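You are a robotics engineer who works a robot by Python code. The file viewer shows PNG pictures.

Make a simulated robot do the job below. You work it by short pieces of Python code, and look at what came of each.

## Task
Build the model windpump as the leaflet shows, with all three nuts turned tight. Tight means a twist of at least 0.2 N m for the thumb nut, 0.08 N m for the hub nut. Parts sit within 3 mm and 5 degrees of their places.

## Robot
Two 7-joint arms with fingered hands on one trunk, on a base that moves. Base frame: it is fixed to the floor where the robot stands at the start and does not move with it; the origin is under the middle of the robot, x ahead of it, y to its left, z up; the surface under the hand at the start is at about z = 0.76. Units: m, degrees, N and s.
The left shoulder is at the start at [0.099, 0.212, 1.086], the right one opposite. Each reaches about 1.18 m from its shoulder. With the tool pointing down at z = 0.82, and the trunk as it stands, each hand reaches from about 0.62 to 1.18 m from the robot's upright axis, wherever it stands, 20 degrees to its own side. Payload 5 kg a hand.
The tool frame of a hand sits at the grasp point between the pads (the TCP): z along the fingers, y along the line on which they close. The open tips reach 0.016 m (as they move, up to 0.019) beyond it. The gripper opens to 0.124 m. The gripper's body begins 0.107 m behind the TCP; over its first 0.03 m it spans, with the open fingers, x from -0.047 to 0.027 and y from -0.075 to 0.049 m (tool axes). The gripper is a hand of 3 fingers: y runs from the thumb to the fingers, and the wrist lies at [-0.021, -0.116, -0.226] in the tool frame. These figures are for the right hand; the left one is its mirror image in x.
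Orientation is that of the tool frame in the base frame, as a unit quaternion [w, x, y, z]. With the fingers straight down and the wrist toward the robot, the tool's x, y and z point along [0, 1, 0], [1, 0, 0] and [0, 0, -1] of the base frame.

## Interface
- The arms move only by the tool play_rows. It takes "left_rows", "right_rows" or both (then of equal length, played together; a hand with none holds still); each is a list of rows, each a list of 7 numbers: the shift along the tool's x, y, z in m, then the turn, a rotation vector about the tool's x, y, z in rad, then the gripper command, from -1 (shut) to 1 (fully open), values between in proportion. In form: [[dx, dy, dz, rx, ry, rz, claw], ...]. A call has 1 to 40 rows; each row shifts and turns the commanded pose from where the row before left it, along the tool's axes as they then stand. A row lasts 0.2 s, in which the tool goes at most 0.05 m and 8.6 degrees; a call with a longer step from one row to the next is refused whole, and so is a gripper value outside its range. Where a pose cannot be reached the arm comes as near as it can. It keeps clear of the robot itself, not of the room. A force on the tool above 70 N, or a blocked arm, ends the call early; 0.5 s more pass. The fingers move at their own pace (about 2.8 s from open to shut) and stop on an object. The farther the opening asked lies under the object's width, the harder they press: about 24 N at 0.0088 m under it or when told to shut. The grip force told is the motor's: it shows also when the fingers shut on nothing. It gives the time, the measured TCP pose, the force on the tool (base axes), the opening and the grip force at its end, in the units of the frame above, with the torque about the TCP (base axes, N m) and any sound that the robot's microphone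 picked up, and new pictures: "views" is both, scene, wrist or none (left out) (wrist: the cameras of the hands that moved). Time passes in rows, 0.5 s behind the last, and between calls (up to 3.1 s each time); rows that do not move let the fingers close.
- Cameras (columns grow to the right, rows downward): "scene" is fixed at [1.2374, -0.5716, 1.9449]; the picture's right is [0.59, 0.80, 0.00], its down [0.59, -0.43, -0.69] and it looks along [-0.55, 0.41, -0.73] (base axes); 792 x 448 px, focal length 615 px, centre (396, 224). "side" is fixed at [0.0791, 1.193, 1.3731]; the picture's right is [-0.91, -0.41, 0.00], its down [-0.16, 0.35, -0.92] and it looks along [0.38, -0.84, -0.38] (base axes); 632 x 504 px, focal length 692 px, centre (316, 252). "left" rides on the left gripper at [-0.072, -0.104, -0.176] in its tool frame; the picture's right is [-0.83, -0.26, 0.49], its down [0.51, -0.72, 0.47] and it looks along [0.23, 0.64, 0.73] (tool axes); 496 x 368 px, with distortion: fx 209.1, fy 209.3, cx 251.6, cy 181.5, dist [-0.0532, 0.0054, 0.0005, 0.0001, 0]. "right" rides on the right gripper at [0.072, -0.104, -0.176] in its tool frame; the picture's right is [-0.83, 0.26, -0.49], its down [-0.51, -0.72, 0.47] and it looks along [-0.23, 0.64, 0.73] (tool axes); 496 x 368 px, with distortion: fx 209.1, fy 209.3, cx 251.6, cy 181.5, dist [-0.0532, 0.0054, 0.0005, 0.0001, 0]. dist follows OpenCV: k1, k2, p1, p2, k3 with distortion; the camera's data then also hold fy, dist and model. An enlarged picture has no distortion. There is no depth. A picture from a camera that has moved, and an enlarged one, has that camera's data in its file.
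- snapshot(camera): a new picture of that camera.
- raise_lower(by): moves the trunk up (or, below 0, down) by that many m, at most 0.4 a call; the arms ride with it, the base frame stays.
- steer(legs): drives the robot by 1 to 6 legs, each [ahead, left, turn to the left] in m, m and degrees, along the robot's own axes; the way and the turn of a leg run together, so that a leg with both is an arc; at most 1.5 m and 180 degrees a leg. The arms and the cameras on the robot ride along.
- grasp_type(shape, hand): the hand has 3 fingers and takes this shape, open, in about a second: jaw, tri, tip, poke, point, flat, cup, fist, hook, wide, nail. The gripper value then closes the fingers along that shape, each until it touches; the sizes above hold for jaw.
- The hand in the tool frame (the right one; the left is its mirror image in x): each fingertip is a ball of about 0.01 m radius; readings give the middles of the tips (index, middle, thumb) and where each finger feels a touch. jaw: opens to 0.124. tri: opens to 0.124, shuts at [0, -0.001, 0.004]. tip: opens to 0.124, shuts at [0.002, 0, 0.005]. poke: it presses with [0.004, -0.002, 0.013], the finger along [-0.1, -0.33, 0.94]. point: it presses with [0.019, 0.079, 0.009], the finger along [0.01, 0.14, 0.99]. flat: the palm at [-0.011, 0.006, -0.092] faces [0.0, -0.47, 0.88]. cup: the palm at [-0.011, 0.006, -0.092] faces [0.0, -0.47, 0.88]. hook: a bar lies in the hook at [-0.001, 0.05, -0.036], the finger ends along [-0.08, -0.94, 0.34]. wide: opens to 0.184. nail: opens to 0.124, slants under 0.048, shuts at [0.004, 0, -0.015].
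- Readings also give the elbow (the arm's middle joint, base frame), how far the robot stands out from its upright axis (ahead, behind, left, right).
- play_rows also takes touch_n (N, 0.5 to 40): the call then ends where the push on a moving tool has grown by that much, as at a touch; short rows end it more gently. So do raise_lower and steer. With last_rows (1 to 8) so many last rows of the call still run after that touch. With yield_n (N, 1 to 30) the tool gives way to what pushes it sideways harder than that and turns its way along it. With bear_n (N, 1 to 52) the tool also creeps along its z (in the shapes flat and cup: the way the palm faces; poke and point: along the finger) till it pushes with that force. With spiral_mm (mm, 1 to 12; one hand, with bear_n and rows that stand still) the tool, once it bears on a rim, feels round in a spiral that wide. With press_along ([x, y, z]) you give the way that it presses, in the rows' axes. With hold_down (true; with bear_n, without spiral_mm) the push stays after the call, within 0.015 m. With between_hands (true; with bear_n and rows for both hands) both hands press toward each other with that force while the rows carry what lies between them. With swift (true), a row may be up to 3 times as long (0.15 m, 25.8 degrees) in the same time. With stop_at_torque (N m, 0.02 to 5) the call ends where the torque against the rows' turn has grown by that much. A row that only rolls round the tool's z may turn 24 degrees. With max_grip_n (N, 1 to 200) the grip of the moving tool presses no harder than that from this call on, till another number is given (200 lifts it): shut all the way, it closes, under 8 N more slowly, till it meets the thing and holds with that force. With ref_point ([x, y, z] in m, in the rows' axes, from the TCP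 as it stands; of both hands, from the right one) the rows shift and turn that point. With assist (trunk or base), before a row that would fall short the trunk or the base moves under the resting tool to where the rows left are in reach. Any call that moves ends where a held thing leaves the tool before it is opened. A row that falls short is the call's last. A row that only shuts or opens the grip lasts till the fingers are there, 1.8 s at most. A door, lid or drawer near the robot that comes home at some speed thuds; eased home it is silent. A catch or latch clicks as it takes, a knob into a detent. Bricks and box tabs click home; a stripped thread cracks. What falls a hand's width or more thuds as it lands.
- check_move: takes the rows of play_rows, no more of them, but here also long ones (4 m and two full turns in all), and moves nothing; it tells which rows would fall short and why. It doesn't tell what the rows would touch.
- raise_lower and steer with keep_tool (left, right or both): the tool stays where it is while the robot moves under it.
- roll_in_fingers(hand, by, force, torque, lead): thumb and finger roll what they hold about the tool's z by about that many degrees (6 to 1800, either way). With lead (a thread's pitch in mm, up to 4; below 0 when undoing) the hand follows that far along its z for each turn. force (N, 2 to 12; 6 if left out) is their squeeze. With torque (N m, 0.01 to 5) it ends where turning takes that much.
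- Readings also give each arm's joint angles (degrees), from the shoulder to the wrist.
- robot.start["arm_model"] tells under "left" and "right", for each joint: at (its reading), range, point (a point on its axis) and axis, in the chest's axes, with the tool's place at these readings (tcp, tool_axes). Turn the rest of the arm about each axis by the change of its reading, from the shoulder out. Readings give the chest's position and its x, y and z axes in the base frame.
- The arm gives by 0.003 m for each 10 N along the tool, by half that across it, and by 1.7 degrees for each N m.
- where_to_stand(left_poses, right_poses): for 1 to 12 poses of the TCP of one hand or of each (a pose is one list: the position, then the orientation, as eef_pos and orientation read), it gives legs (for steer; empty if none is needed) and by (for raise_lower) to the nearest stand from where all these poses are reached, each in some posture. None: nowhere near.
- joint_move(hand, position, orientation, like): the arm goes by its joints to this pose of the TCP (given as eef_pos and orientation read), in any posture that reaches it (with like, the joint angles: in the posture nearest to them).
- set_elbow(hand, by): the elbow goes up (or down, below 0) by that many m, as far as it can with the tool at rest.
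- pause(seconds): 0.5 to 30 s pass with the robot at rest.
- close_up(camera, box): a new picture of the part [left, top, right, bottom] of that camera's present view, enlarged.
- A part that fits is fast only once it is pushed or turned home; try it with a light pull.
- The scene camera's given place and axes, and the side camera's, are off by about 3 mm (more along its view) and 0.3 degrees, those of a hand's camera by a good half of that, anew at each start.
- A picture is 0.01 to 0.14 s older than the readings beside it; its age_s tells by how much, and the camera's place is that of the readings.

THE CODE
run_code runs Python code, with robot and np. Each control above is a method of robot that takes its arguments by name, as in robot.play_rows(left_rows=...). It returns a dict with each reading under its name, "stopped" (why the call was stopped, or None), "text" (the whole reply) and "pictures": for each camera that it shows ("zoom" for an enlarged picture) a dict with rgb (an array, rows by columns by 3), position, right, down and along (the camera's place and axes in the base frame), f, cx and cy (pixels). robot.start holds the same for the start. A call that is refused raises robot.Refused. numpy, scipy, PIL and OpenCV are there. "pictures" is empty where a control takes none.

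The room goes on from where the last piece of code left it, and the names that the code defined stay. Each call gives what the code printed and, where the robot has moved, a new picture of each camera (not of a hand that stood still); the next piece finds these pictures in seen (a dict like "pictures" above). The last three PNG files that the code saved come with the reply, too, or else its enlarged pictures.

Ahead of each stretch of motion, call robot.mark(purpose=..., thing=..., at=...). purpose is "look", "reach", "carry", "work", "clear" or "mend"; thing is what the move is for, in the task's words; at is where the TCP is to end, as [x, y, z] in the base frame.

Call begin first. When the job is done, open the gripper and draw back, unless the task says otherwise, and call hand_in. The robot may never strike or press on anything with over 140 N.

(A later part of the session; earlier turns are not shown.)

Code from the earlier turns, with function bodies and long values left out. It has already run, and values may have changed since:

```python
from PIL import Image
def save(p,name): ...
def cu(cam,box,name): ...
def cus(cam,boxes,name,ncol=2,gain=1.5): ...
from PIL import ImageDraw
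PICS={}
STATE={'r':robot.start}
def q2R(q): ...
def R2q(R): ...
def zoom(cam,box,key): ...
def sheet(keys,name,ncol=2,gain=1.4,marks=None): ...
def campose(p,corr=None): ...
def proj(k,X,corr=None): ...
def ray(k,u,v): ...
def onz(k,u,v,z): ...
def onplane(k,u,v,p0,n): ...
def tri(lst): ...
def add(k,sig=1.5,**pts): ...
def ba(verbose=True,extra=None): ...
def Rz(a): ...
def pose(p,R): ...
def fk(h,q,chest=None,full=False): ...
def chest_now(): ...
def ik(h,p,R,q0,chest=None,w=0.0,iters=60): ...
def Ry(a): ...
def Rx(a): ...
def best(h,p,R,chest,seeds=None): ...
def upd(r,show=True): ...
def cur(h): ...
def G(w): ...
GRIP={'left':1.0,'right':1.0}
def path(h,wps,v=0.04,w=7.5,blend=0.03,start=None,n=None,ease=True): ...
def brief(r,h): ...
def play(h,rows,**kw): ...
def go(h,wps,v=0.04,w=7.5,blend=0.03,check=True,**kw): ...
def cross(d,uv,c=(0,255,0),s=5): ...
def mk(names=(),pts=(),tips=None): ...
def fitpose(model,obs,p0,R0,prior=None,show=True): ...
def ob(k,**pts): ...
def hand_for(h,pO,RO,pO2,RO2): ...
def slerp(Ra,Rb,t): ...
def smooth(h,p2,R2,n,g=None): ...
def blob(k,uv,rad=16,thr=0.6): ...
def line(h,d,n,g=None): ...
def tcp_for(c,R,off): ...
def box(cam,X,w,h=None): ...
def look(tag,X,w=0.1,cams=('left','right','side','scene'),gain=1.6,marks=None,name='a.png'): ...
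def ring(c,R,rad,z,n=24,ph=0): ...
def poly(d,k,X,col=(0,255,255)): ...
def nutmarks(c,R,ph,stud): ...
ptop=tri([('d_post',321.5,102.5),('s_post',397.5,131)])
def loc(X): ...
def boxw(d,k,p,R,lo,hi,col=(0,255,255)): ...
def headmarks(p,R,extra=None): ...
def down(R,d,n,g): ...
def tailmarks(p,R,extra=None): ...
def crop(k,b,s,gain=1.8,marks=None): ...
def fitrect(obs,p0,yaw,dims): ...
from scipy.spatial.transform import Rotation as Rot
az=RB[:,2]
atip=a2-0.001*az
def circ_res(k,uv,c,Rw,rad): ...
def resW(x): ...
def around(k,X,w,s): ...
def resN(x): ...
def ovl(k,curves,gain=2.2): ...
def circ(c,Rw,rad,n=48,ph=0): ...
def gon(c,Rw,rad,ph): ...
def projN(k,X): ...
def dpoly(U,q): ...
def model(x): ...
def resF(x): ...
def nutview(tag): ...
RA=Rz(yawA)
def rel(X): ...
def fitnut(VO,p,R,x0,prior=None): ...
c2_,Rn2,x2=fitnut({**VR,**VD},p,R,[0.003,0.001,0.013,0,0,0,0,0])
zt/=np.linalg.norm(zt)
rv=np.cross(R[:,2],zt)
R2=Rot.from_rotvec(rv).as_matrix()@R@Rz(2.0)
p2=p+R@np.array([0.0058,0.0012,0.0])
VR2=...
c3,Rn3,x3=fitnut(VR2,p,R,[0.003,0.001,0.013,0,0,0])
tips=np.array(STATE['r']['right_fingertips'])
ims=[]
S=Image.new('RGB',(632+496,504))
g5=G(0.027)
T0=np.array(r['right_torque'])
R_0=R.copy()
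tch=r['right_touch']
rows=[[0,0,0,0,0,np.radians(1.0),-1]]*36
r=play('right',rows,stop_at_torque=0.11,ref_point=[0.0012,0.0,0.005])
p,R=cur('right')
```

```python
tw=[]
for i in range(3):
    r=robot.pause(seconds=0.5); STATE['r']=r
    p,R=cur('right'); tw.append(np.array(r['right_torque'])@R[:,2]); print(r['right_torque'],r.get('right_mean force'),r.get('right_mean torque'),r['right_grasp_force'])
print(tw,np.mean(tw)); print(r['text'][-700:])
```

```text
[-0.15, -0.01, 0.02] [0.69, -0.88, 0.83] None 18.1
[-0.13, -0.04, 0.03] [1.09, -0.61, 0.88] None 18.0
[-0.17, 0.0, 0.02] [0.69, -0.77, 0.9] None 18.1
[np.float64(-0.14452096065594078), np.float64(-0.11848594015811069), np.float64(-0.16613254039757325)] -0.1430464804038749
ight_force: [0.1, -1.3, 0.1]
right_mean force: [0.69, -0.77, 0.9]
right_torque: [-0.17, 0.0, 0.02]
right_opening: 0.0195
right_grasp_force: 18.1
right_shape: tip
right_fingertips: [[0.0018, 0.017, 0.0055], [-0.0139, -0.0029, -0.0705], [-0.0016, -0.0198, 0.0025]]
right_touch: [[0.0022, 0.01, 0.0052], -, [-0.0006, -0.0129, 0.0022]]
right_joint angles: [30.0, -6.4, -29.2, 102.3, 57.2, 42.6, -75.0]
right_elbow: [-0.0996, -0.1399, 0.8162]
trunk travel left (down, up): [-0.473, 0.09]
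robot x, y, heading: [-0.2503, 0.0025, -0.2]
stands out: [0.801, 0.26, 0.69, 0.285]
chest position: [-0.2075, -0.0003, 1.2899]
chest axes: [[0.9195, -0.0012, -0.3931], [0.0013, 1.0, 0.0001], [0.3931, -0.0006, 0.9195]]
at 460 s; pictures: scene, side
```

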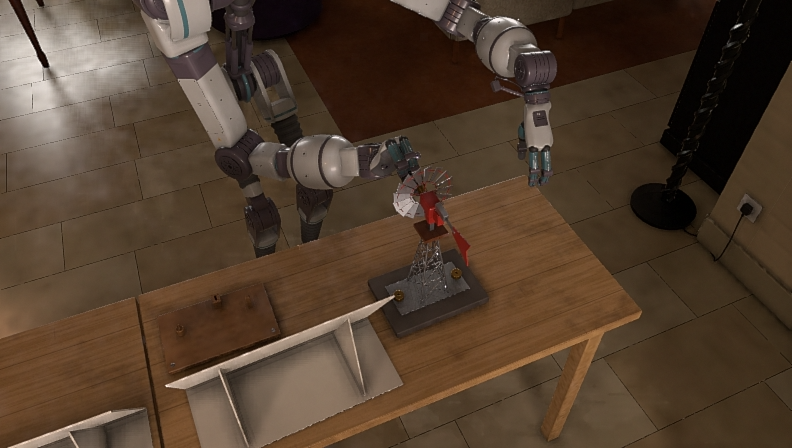

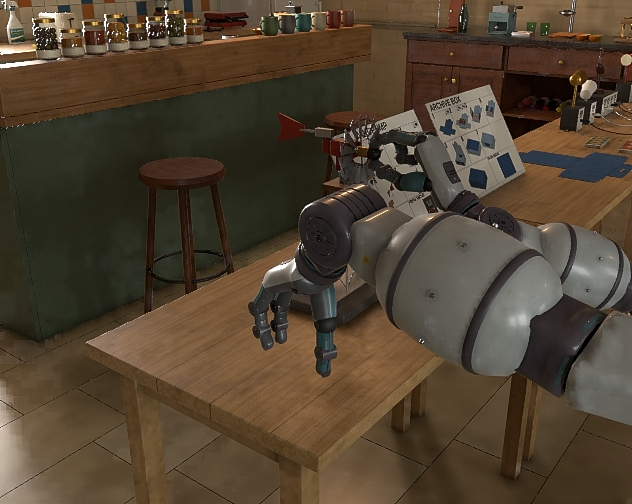

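```python
def headlook(tag):
    look(tag,np.array([0.64,-0.005,1.075]),0.2,cams=('side','scene'))
    look(tag+'b',atip+0.01*az,0.1,cams=('side','scene'))
    sheet(['d_'+tag,'s_'+tag,'d_'+tag+'b','s_'+tag+'b'],'a.png',gain=1.5)
headlook('h4')
for X in [np.array([104.4,0,34.9]),np.array([165.2,0,62.5])]:
    W=ptop+RA@X/1000; print(proj('d_h4',W),proj('s_h4',W))
```

```text
[251.8107 227.7511] [447.295 283.166]
[100.0509 120.4648] [583.0556 375.0498]
at 460 s; pictures: a.png
```

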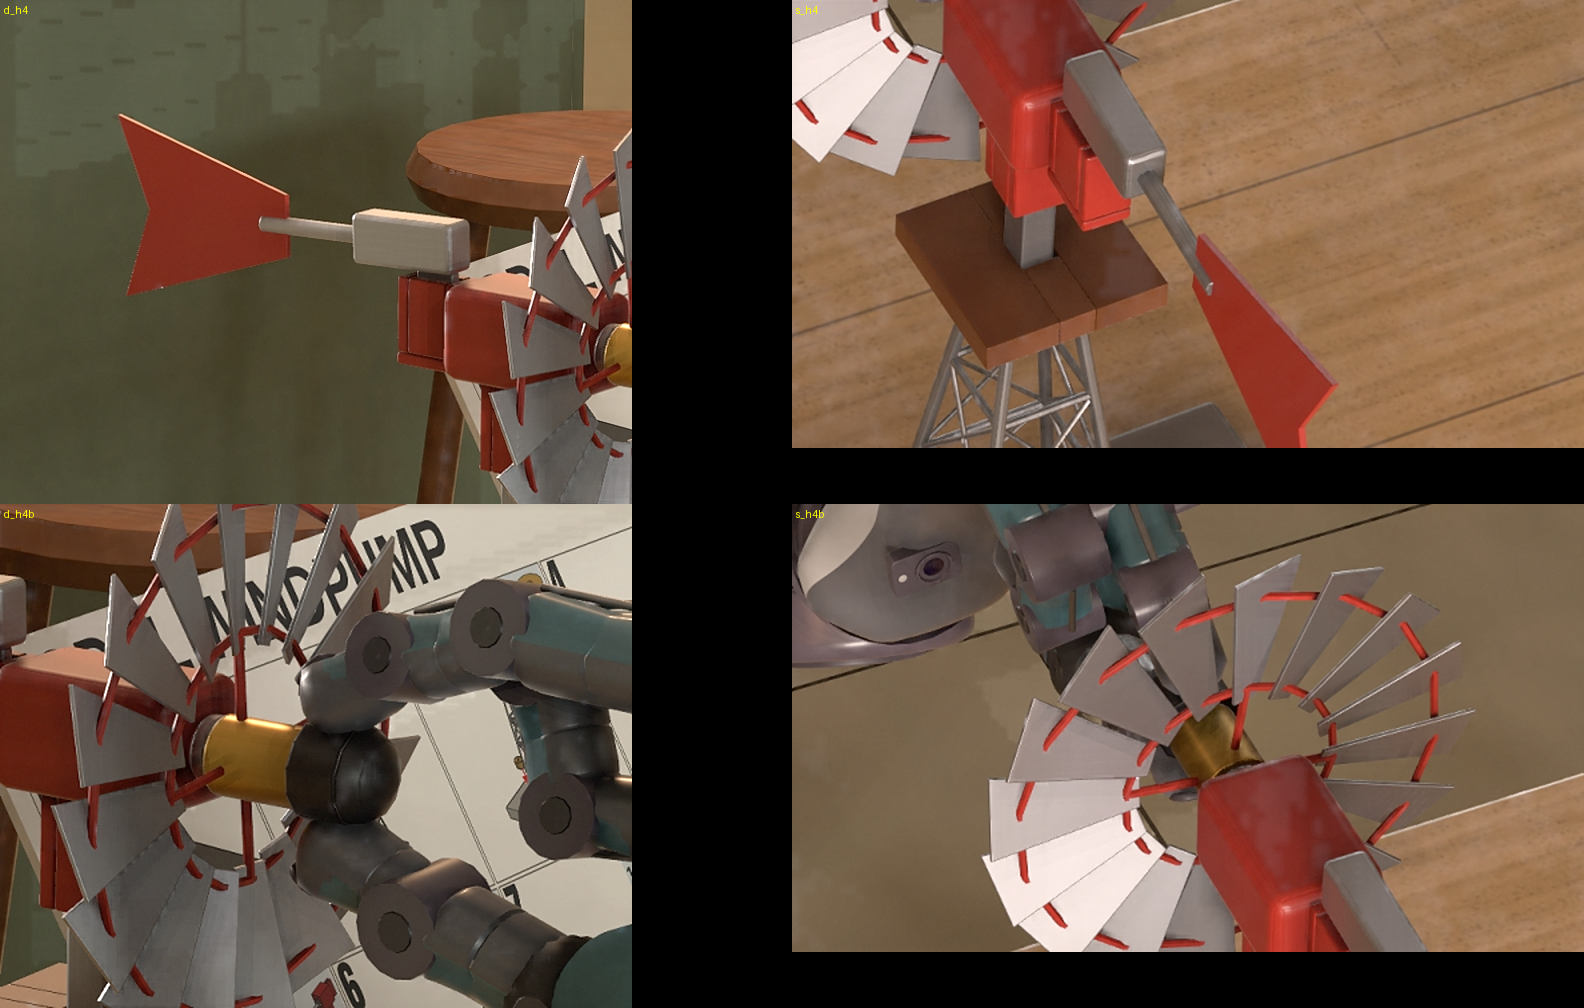

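```python
print('vane',rel(tri([('d_h4',120,115),('s_h4',545,385)])),'rod',rel(tri([('d_h4',261,224),('s_h4',418,290)])))
p,R=cur('right')
piv_=R.T@(ptop+[0,0,0.015]-p); print(piv_)
piv_=np.array([piv_[0],-0.0005,piv_[2]])
robot.mark(purpose='work',thing='head',at=[float(x) for x in p+RA@np.array([0,-0.0035,0])])
rv=np.radians(2.8)*(R.T@np.array([0,0,1.0]))
dirz=np.array([piv_[0]-0.001,0,piv_[2]-0.005]); dirz/=np.linalg.norm(dirz)
rv=rv-np.radians(5.0)*dirz
rows=[[0,0,0]+list(rv*w_)+[-1] for w_ in (0.1,0.2,0.2,0.2,0.2,0.1)]+[[0,0,0,0,0,0,-1]]*2
r=play('right',rows,ref_point=[float(x) for x in piv_],touch_n=4)
print([l for l in r['text'].split('\n') if 'right' in l and ('force' in l or 'torque' in l)])
headlook('h5')
```

```text
vane [164.4  -9.8  62.8] rod [104.6  -7.2  35.1]
[-0.0003 -0.0001  0.0722]
t 461.9 stopped: None | right [0.4926 0.0202 1.059 ] z-axis [ 0.9856 -0.1681 -0.019 ] y-axis [ 0.0148 -0.0263  0.9995] 
 F [-1.1, -1.0, -0.1] T [-0.11, -0.02, -0.02] open 0.0193 grip 18.0 q [33.3, 2.3, -34.9, 104.9, 68.6, 43.9, -83.1] elbow [-0.0767, -0.2116, 0.8163] 
 tips [[0.0018, 0.017, 0.0055], [-0.0134, -0.0023, -0.0707], [0.0018, -0.0194, 0.0027]]
  > right_touch: [[0.003, 0.0115, 0.0053], -, [0.0017, -0.0117, 0.0021]]
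  > right joints allow a turn about the tool's z of: [210.0, -30.0]
['right_force: [-1.1, -1.0, -0.1]', 'right_mean force: [0.27, -0.65, 0.31]', 'right_torque: [-0.11, -0.02, -0.02]', 'right_grasp_force: 18.0']
at 462 s; pictures: scene, right, side, a.png
```

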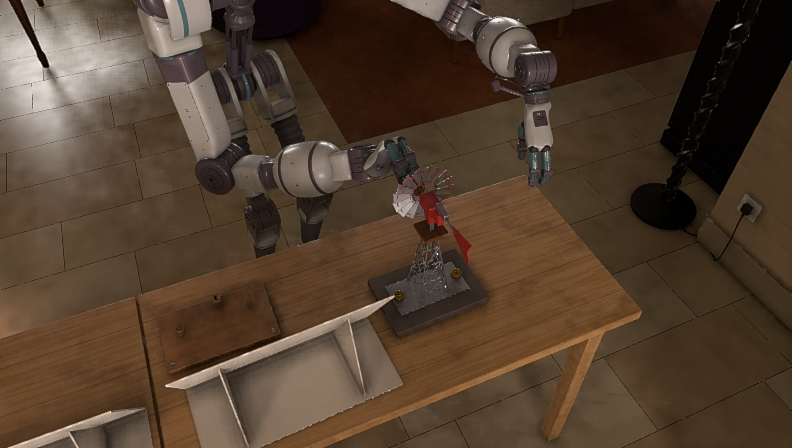

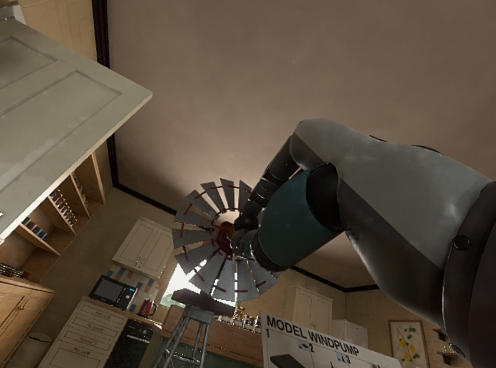

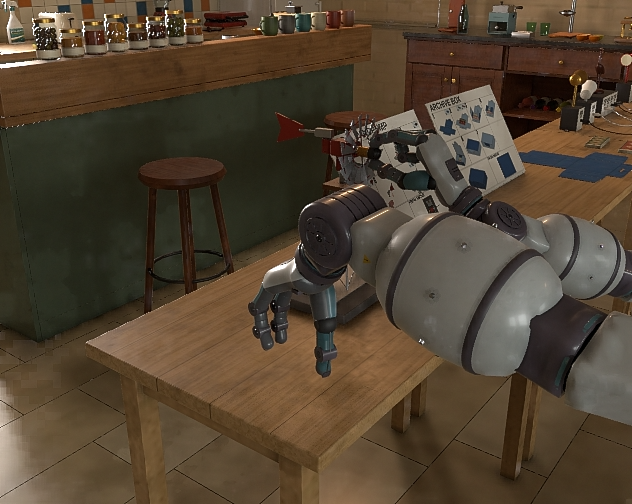

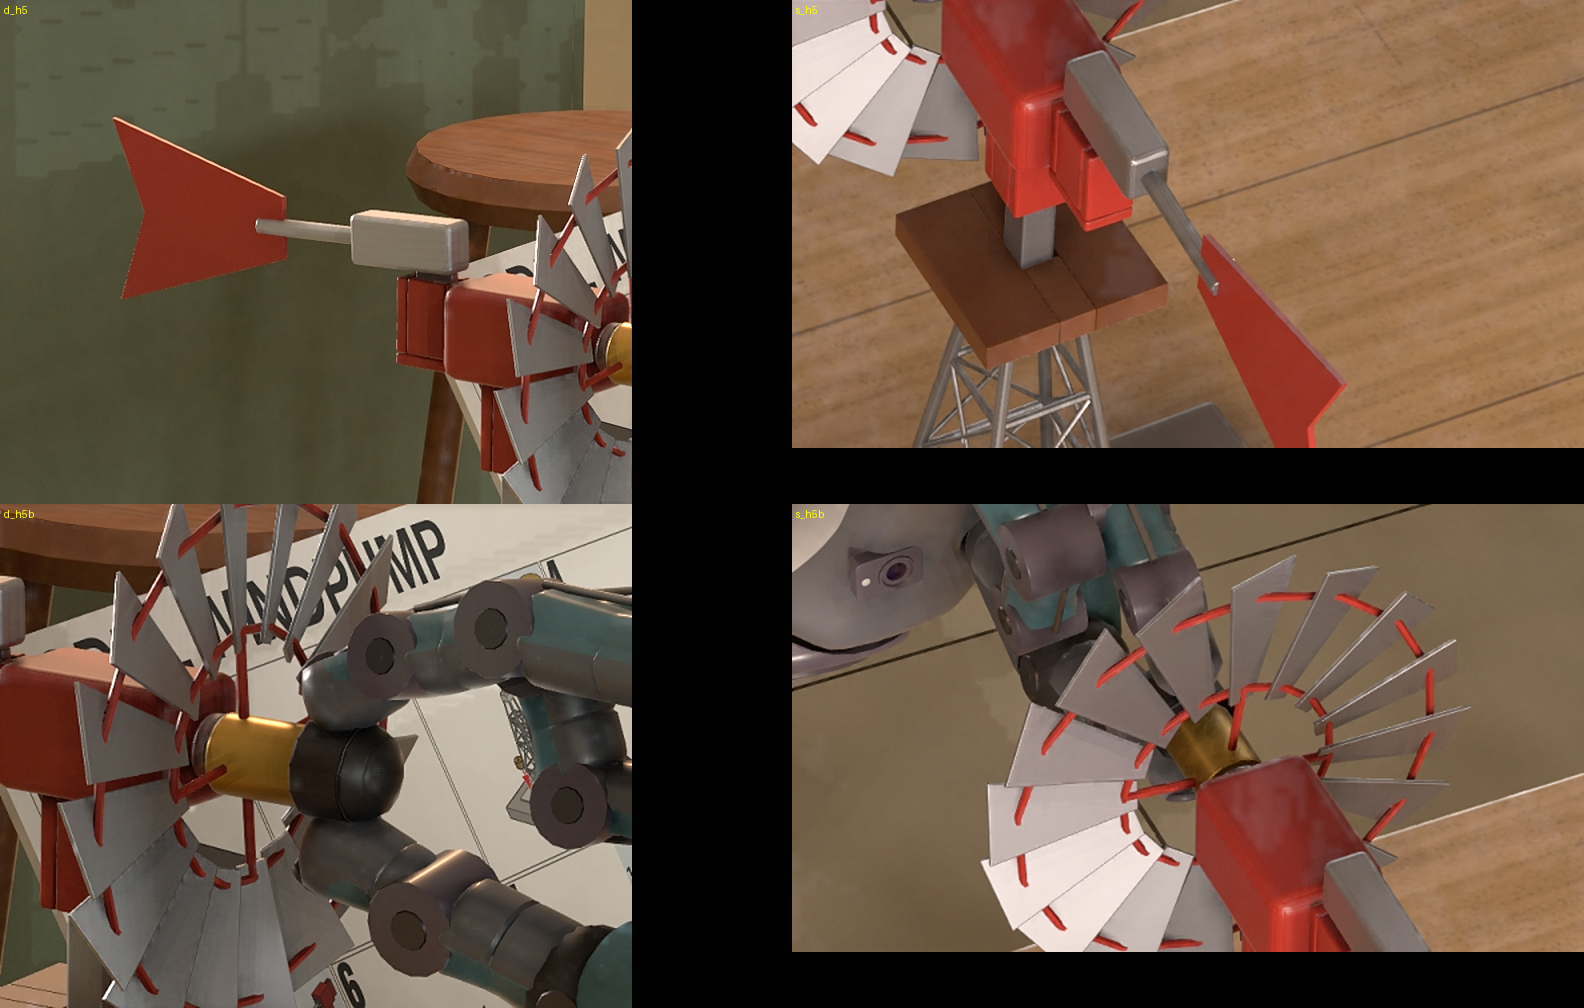

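```python
print('vane',rel(tri([('d_h5',114,118),('s_h5',554,385)])),'rod',rel(tri([('d_h5',257,226),('s_h5',423,290)])))
p,R=cur('right')
piv_=np.array([0.0025,-0.0003,0.072])
rv=np.radians(1.9)*(R.T@np.array([0,0,1.0]))-np.radians(4.0)*np.array([0,0,1.0])
rows=[[0,0,0]+list(rv*w_)+[-1] for w_ in (0.1,0.2,0.2,0.2,0.2,0.1)]+[[0,0,0,0,0,0,-1]]*2
r=play('right',rows,ref_point=[float(x) for x in piv_],touch_n=4)
print([l for l in r['text'].split('\n') if 'right' in l and ('force' in l or 'torque' in l)])
headlook('h6')
```

```text
vane [164.9  -7.5  62.2] rod [104.9  -5.8  34.7]
t 463.6 stopped: None | right [0.4919 0.0197 1.06  ] z-axis [ 0.9909 -0.1332 -0.0201] y-axis [0.0258 0.0414 0.9988] 
 F [0.9, 0.7, 0.6] T [-0.04, -0.11, -0.01] open 0.0201 grip 18.0 q [37.1, 9.5, -40.3, 106.5, 76.7, 46.6, -87.7] elbow [-0.0475, -0.2679, 0.8276] 
 tips [[0.0018, 0.017, 0.0055], [-0.0134, -0.0023, -0.0707], [0.0027, -0.0181, 0.0025]]
  > right_touch: [[0.0036, 0.0109, 0.005], -, [0.0022, -0.0121, 0.0014]]
  > right joints allow a turn about the tool's z of: [210.0, -100.0]
['right_force: [0.9, 0.7, 0.6]', 'right_mean force: [0.9, -0.21, 0.4]', 'right_torque: [-0.04, -0.11, -0.01]', 'right_grasp_force: 18.0']
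at 464 s; pictures: scene, right, side, a.png
```

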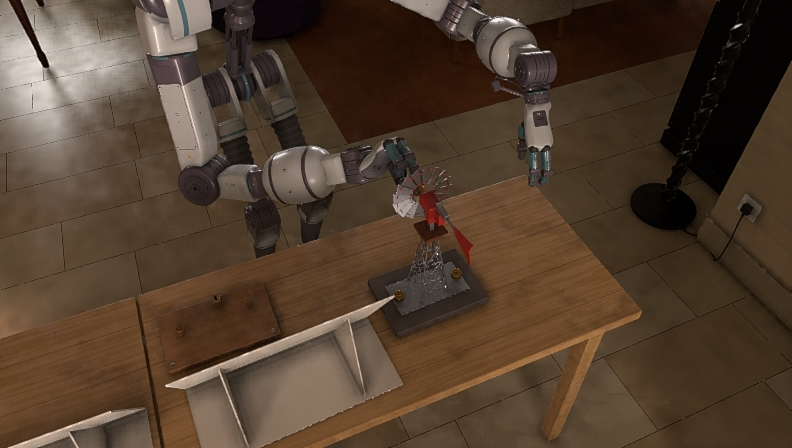

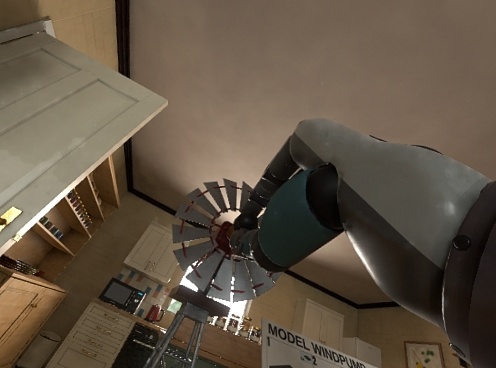

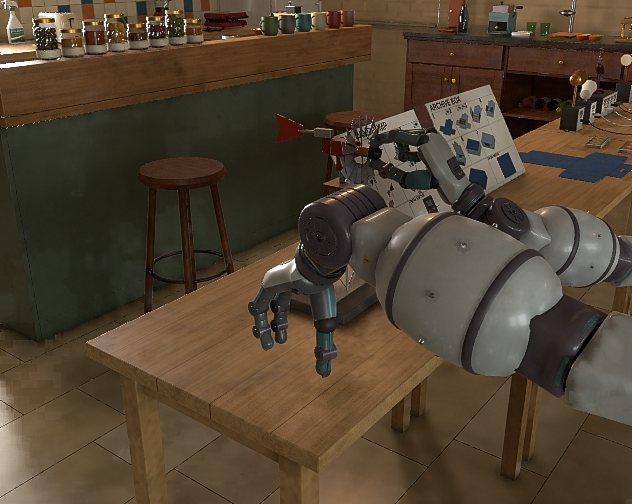

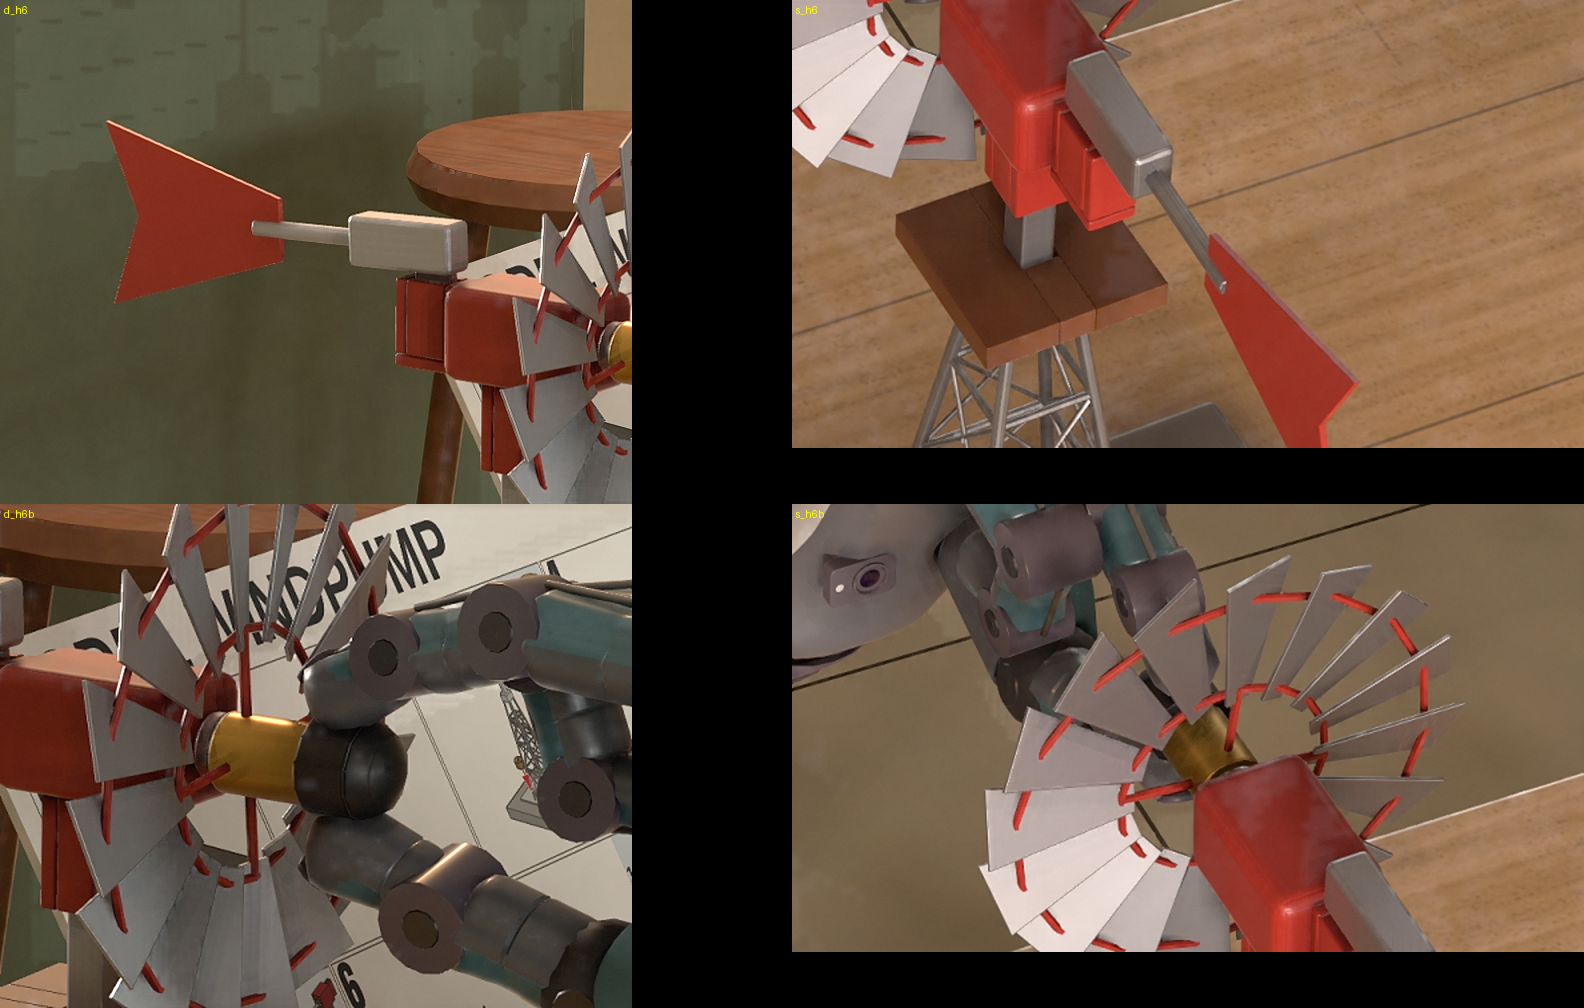

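```python
print('vane',rel(tri([('d_h6',107,122),('s_h6',566,383)])),'rod',rel(tri([('d_h6',253,228),('s_h6',431,289)])))
p,R=cur('right')
pend=p-0.12*R[:,2]+np.array([0,-0.05,0])
robot.mark(purpose='clear',thing='hub nut',at=[float(x) for x in pend])
g6=G(0.034)
rows=[[0,0,0,0,0,0,g6]]+[[0,0,-s_,0,0,0,g6] for s_ in (0.003,0.007,0.012)]
lat=R.T@np.array([0,-0.05,0])
rows+=[list(np.array([0,0,-0.098*w_])+lat*l_)+[0,0,0,G(gw)] for w_,l_,gw in ((0.2,0.05,0.04),(0.25,0.25,0.05),(0.25,0.3,0.06),(0.2,0.25,0.07),(0.1,0.15,0.07))]
print(robot.check_move(right_rows=rows)['text'])
r=play('right',rows)
GRIP['right']=G(0.07)
headlook('h7')
```

```text
vane [165.2  -4.1  61.4] rod [105.2  -3.7  34.4]
every row is in reach
right fingertips at the last pose, as now bent (base frame): [[0.378, -0.013, 1.078], [0.3, -0.018, 1.061], [0.375, -0.013, 1.042]]
t 466.9 stopped: None | right [ 0.3729 -0.0148  1.0621] z-axis [ 0.991  -0.1321 -0.0213] y-axis [0.0266 0.0383 0.9989] 
 F [0.2, -0.2, 0.1] T [-0.05, 0.01, 0.03] open 0.0684 grip 0.0 q [26.4, 16.8, -43.0, 122.0, 76.6, 49.9, -92.7] elbow [-0.1369, -0.3272, 0.8208] 
 tips [[0.0002, 0.0437, 0.0054], [-0.0126, -0.005, -0.0571], [-0.0006, -0.0448, 0.0027]]
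  > right joints allow a turn about the tool's z of: [210.0, -100.0]
at 467 s; pictures: scene, right, side, a.png
```

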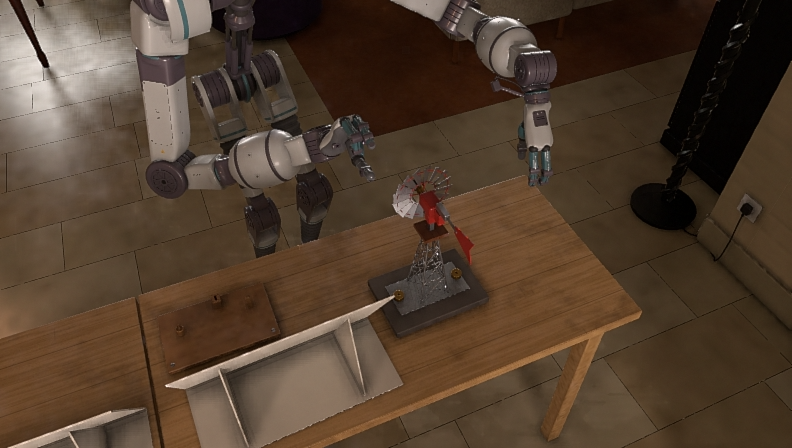

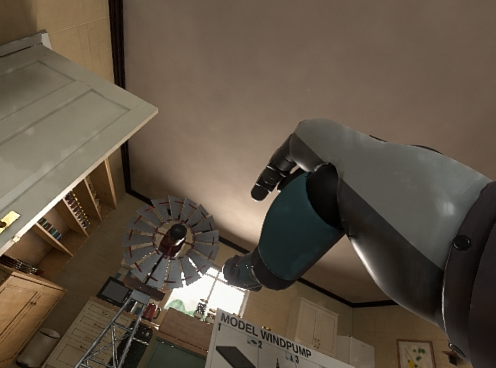

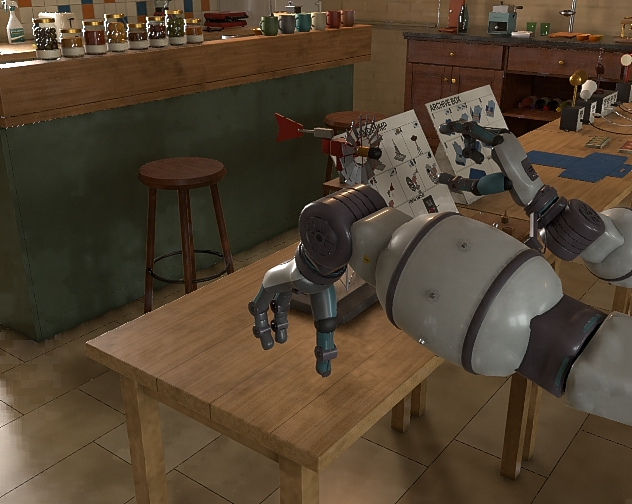

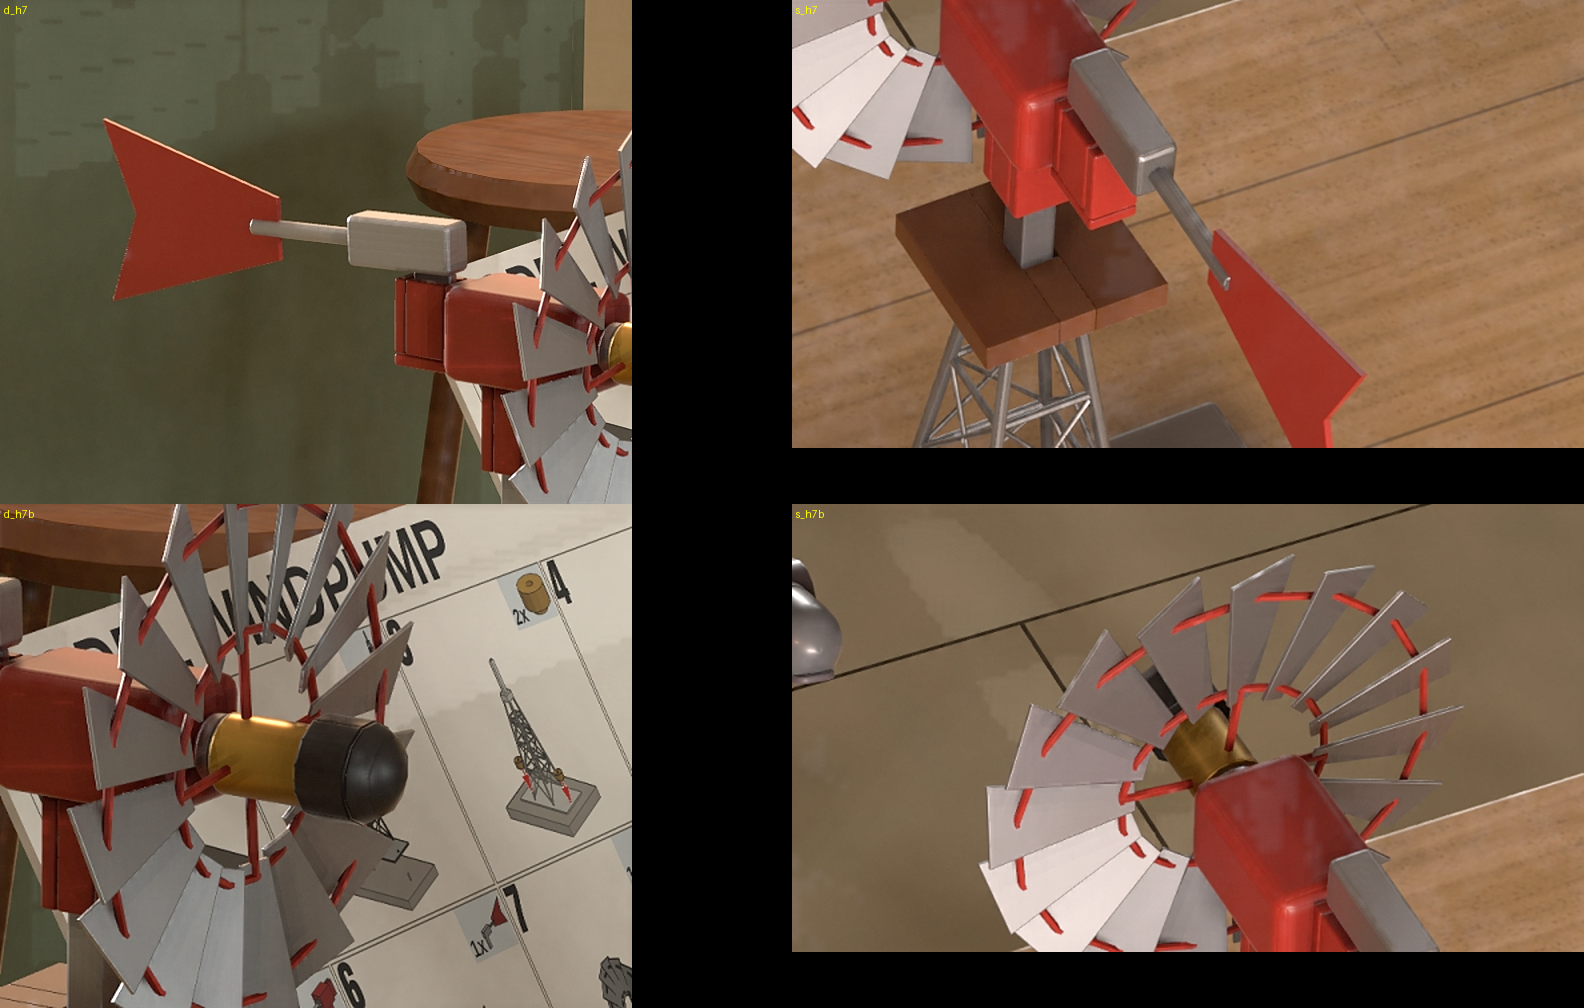

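```python
tw0=[]
for i in range(4):
    r=robot.pause(seconds=0.5); STATE['r']=r
    p,R=cur('right'); tw0.append(np.array(r['right_torque'])@R[:,2])
print(np.round(tw0,3),np.mean(tw0))
print('vane',rel(tri([('d_h7',104,119),('s_h7',573,377)])),'rod',rel(tri([('d_h7',251,227),('s_h7',435,284)])),'jT',rel(tri([('d_h7b',244,124),('s_h7b',451,185)])))
for k in ('d_h4b','d_h6b','d_h7b'): crop(k,[190,190,420,330],3,gain=1.0)
S=Image.new('RGB',(1400,850)); 
for i,k in enumerate(('d_h4bx','d_h6bx','d_h7bx')): S.paste(ovl(k,[],2.6),(700*(i%2),425*(i//2)))
S.save('b.png')
look('fin',np.array([0.565,0.01,0.80]),0.3,cams=('scene','left'))
look('fin2',np.array([0.565,0.01,0.95]),0.5,cams=('right','scene'))
sheet(['s_fin','l_fin','s_fin2','r_fin2'],'a.png',gain=1.6)
```

```text
[ 0.009 -0.01   0.02   0.015] 0.00855389887212951
vane [165.1  -2.4  62.7] rod [104.7  -2.3  35.1] jT [-40.5   4.   44.3]
at 469 s; pictures: scene, side, b.png, a.png
```

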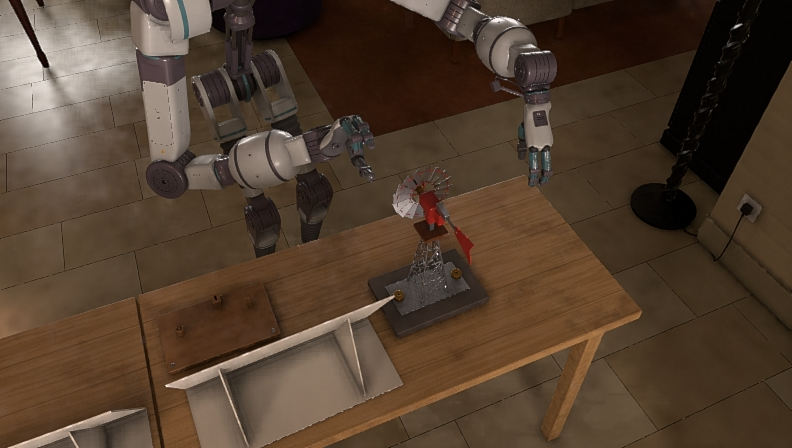

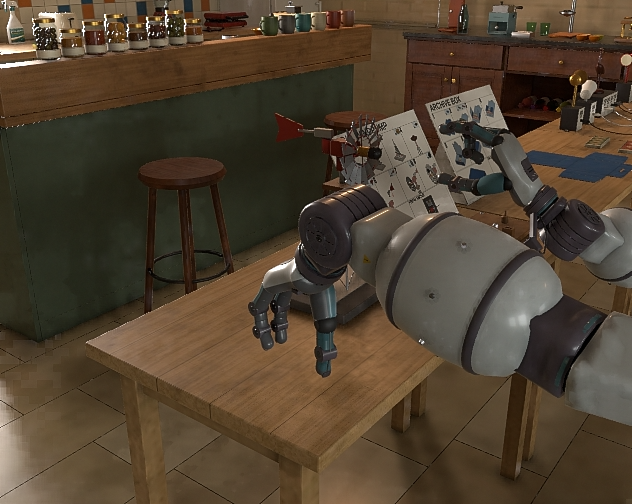

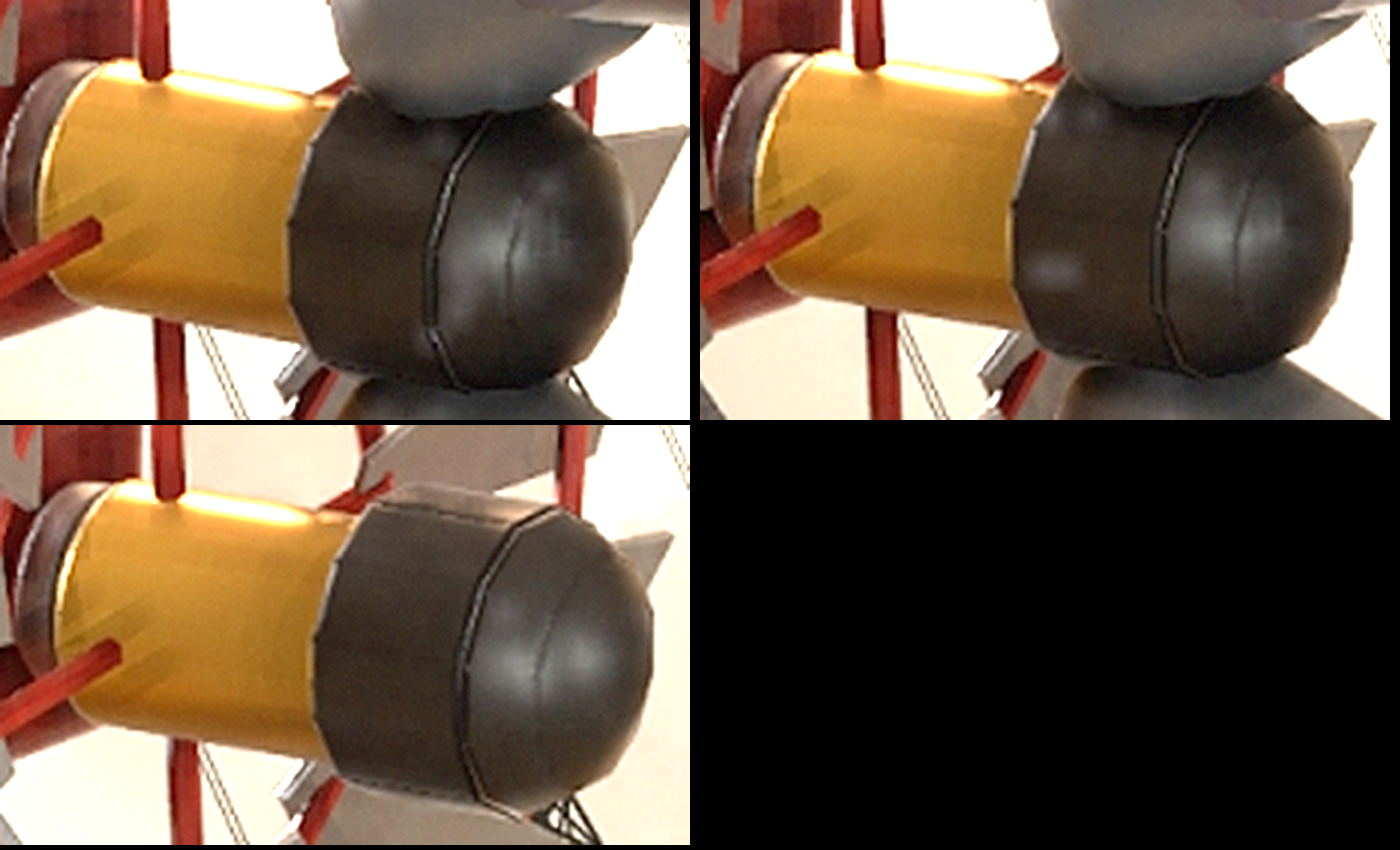

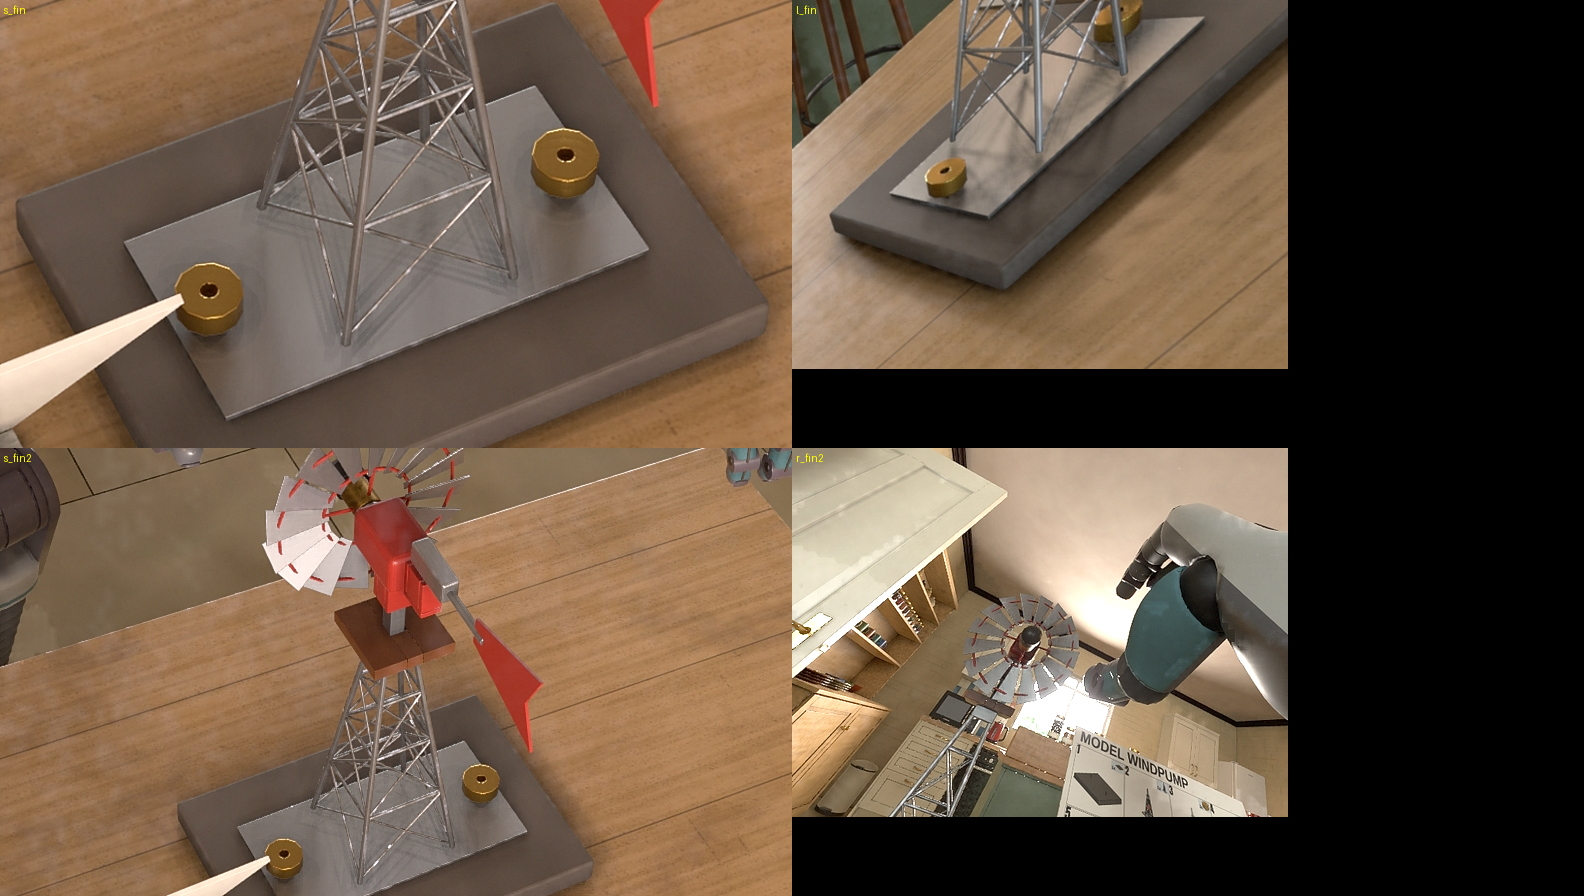

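Request:
hand_in()

```text
Handed in.
```

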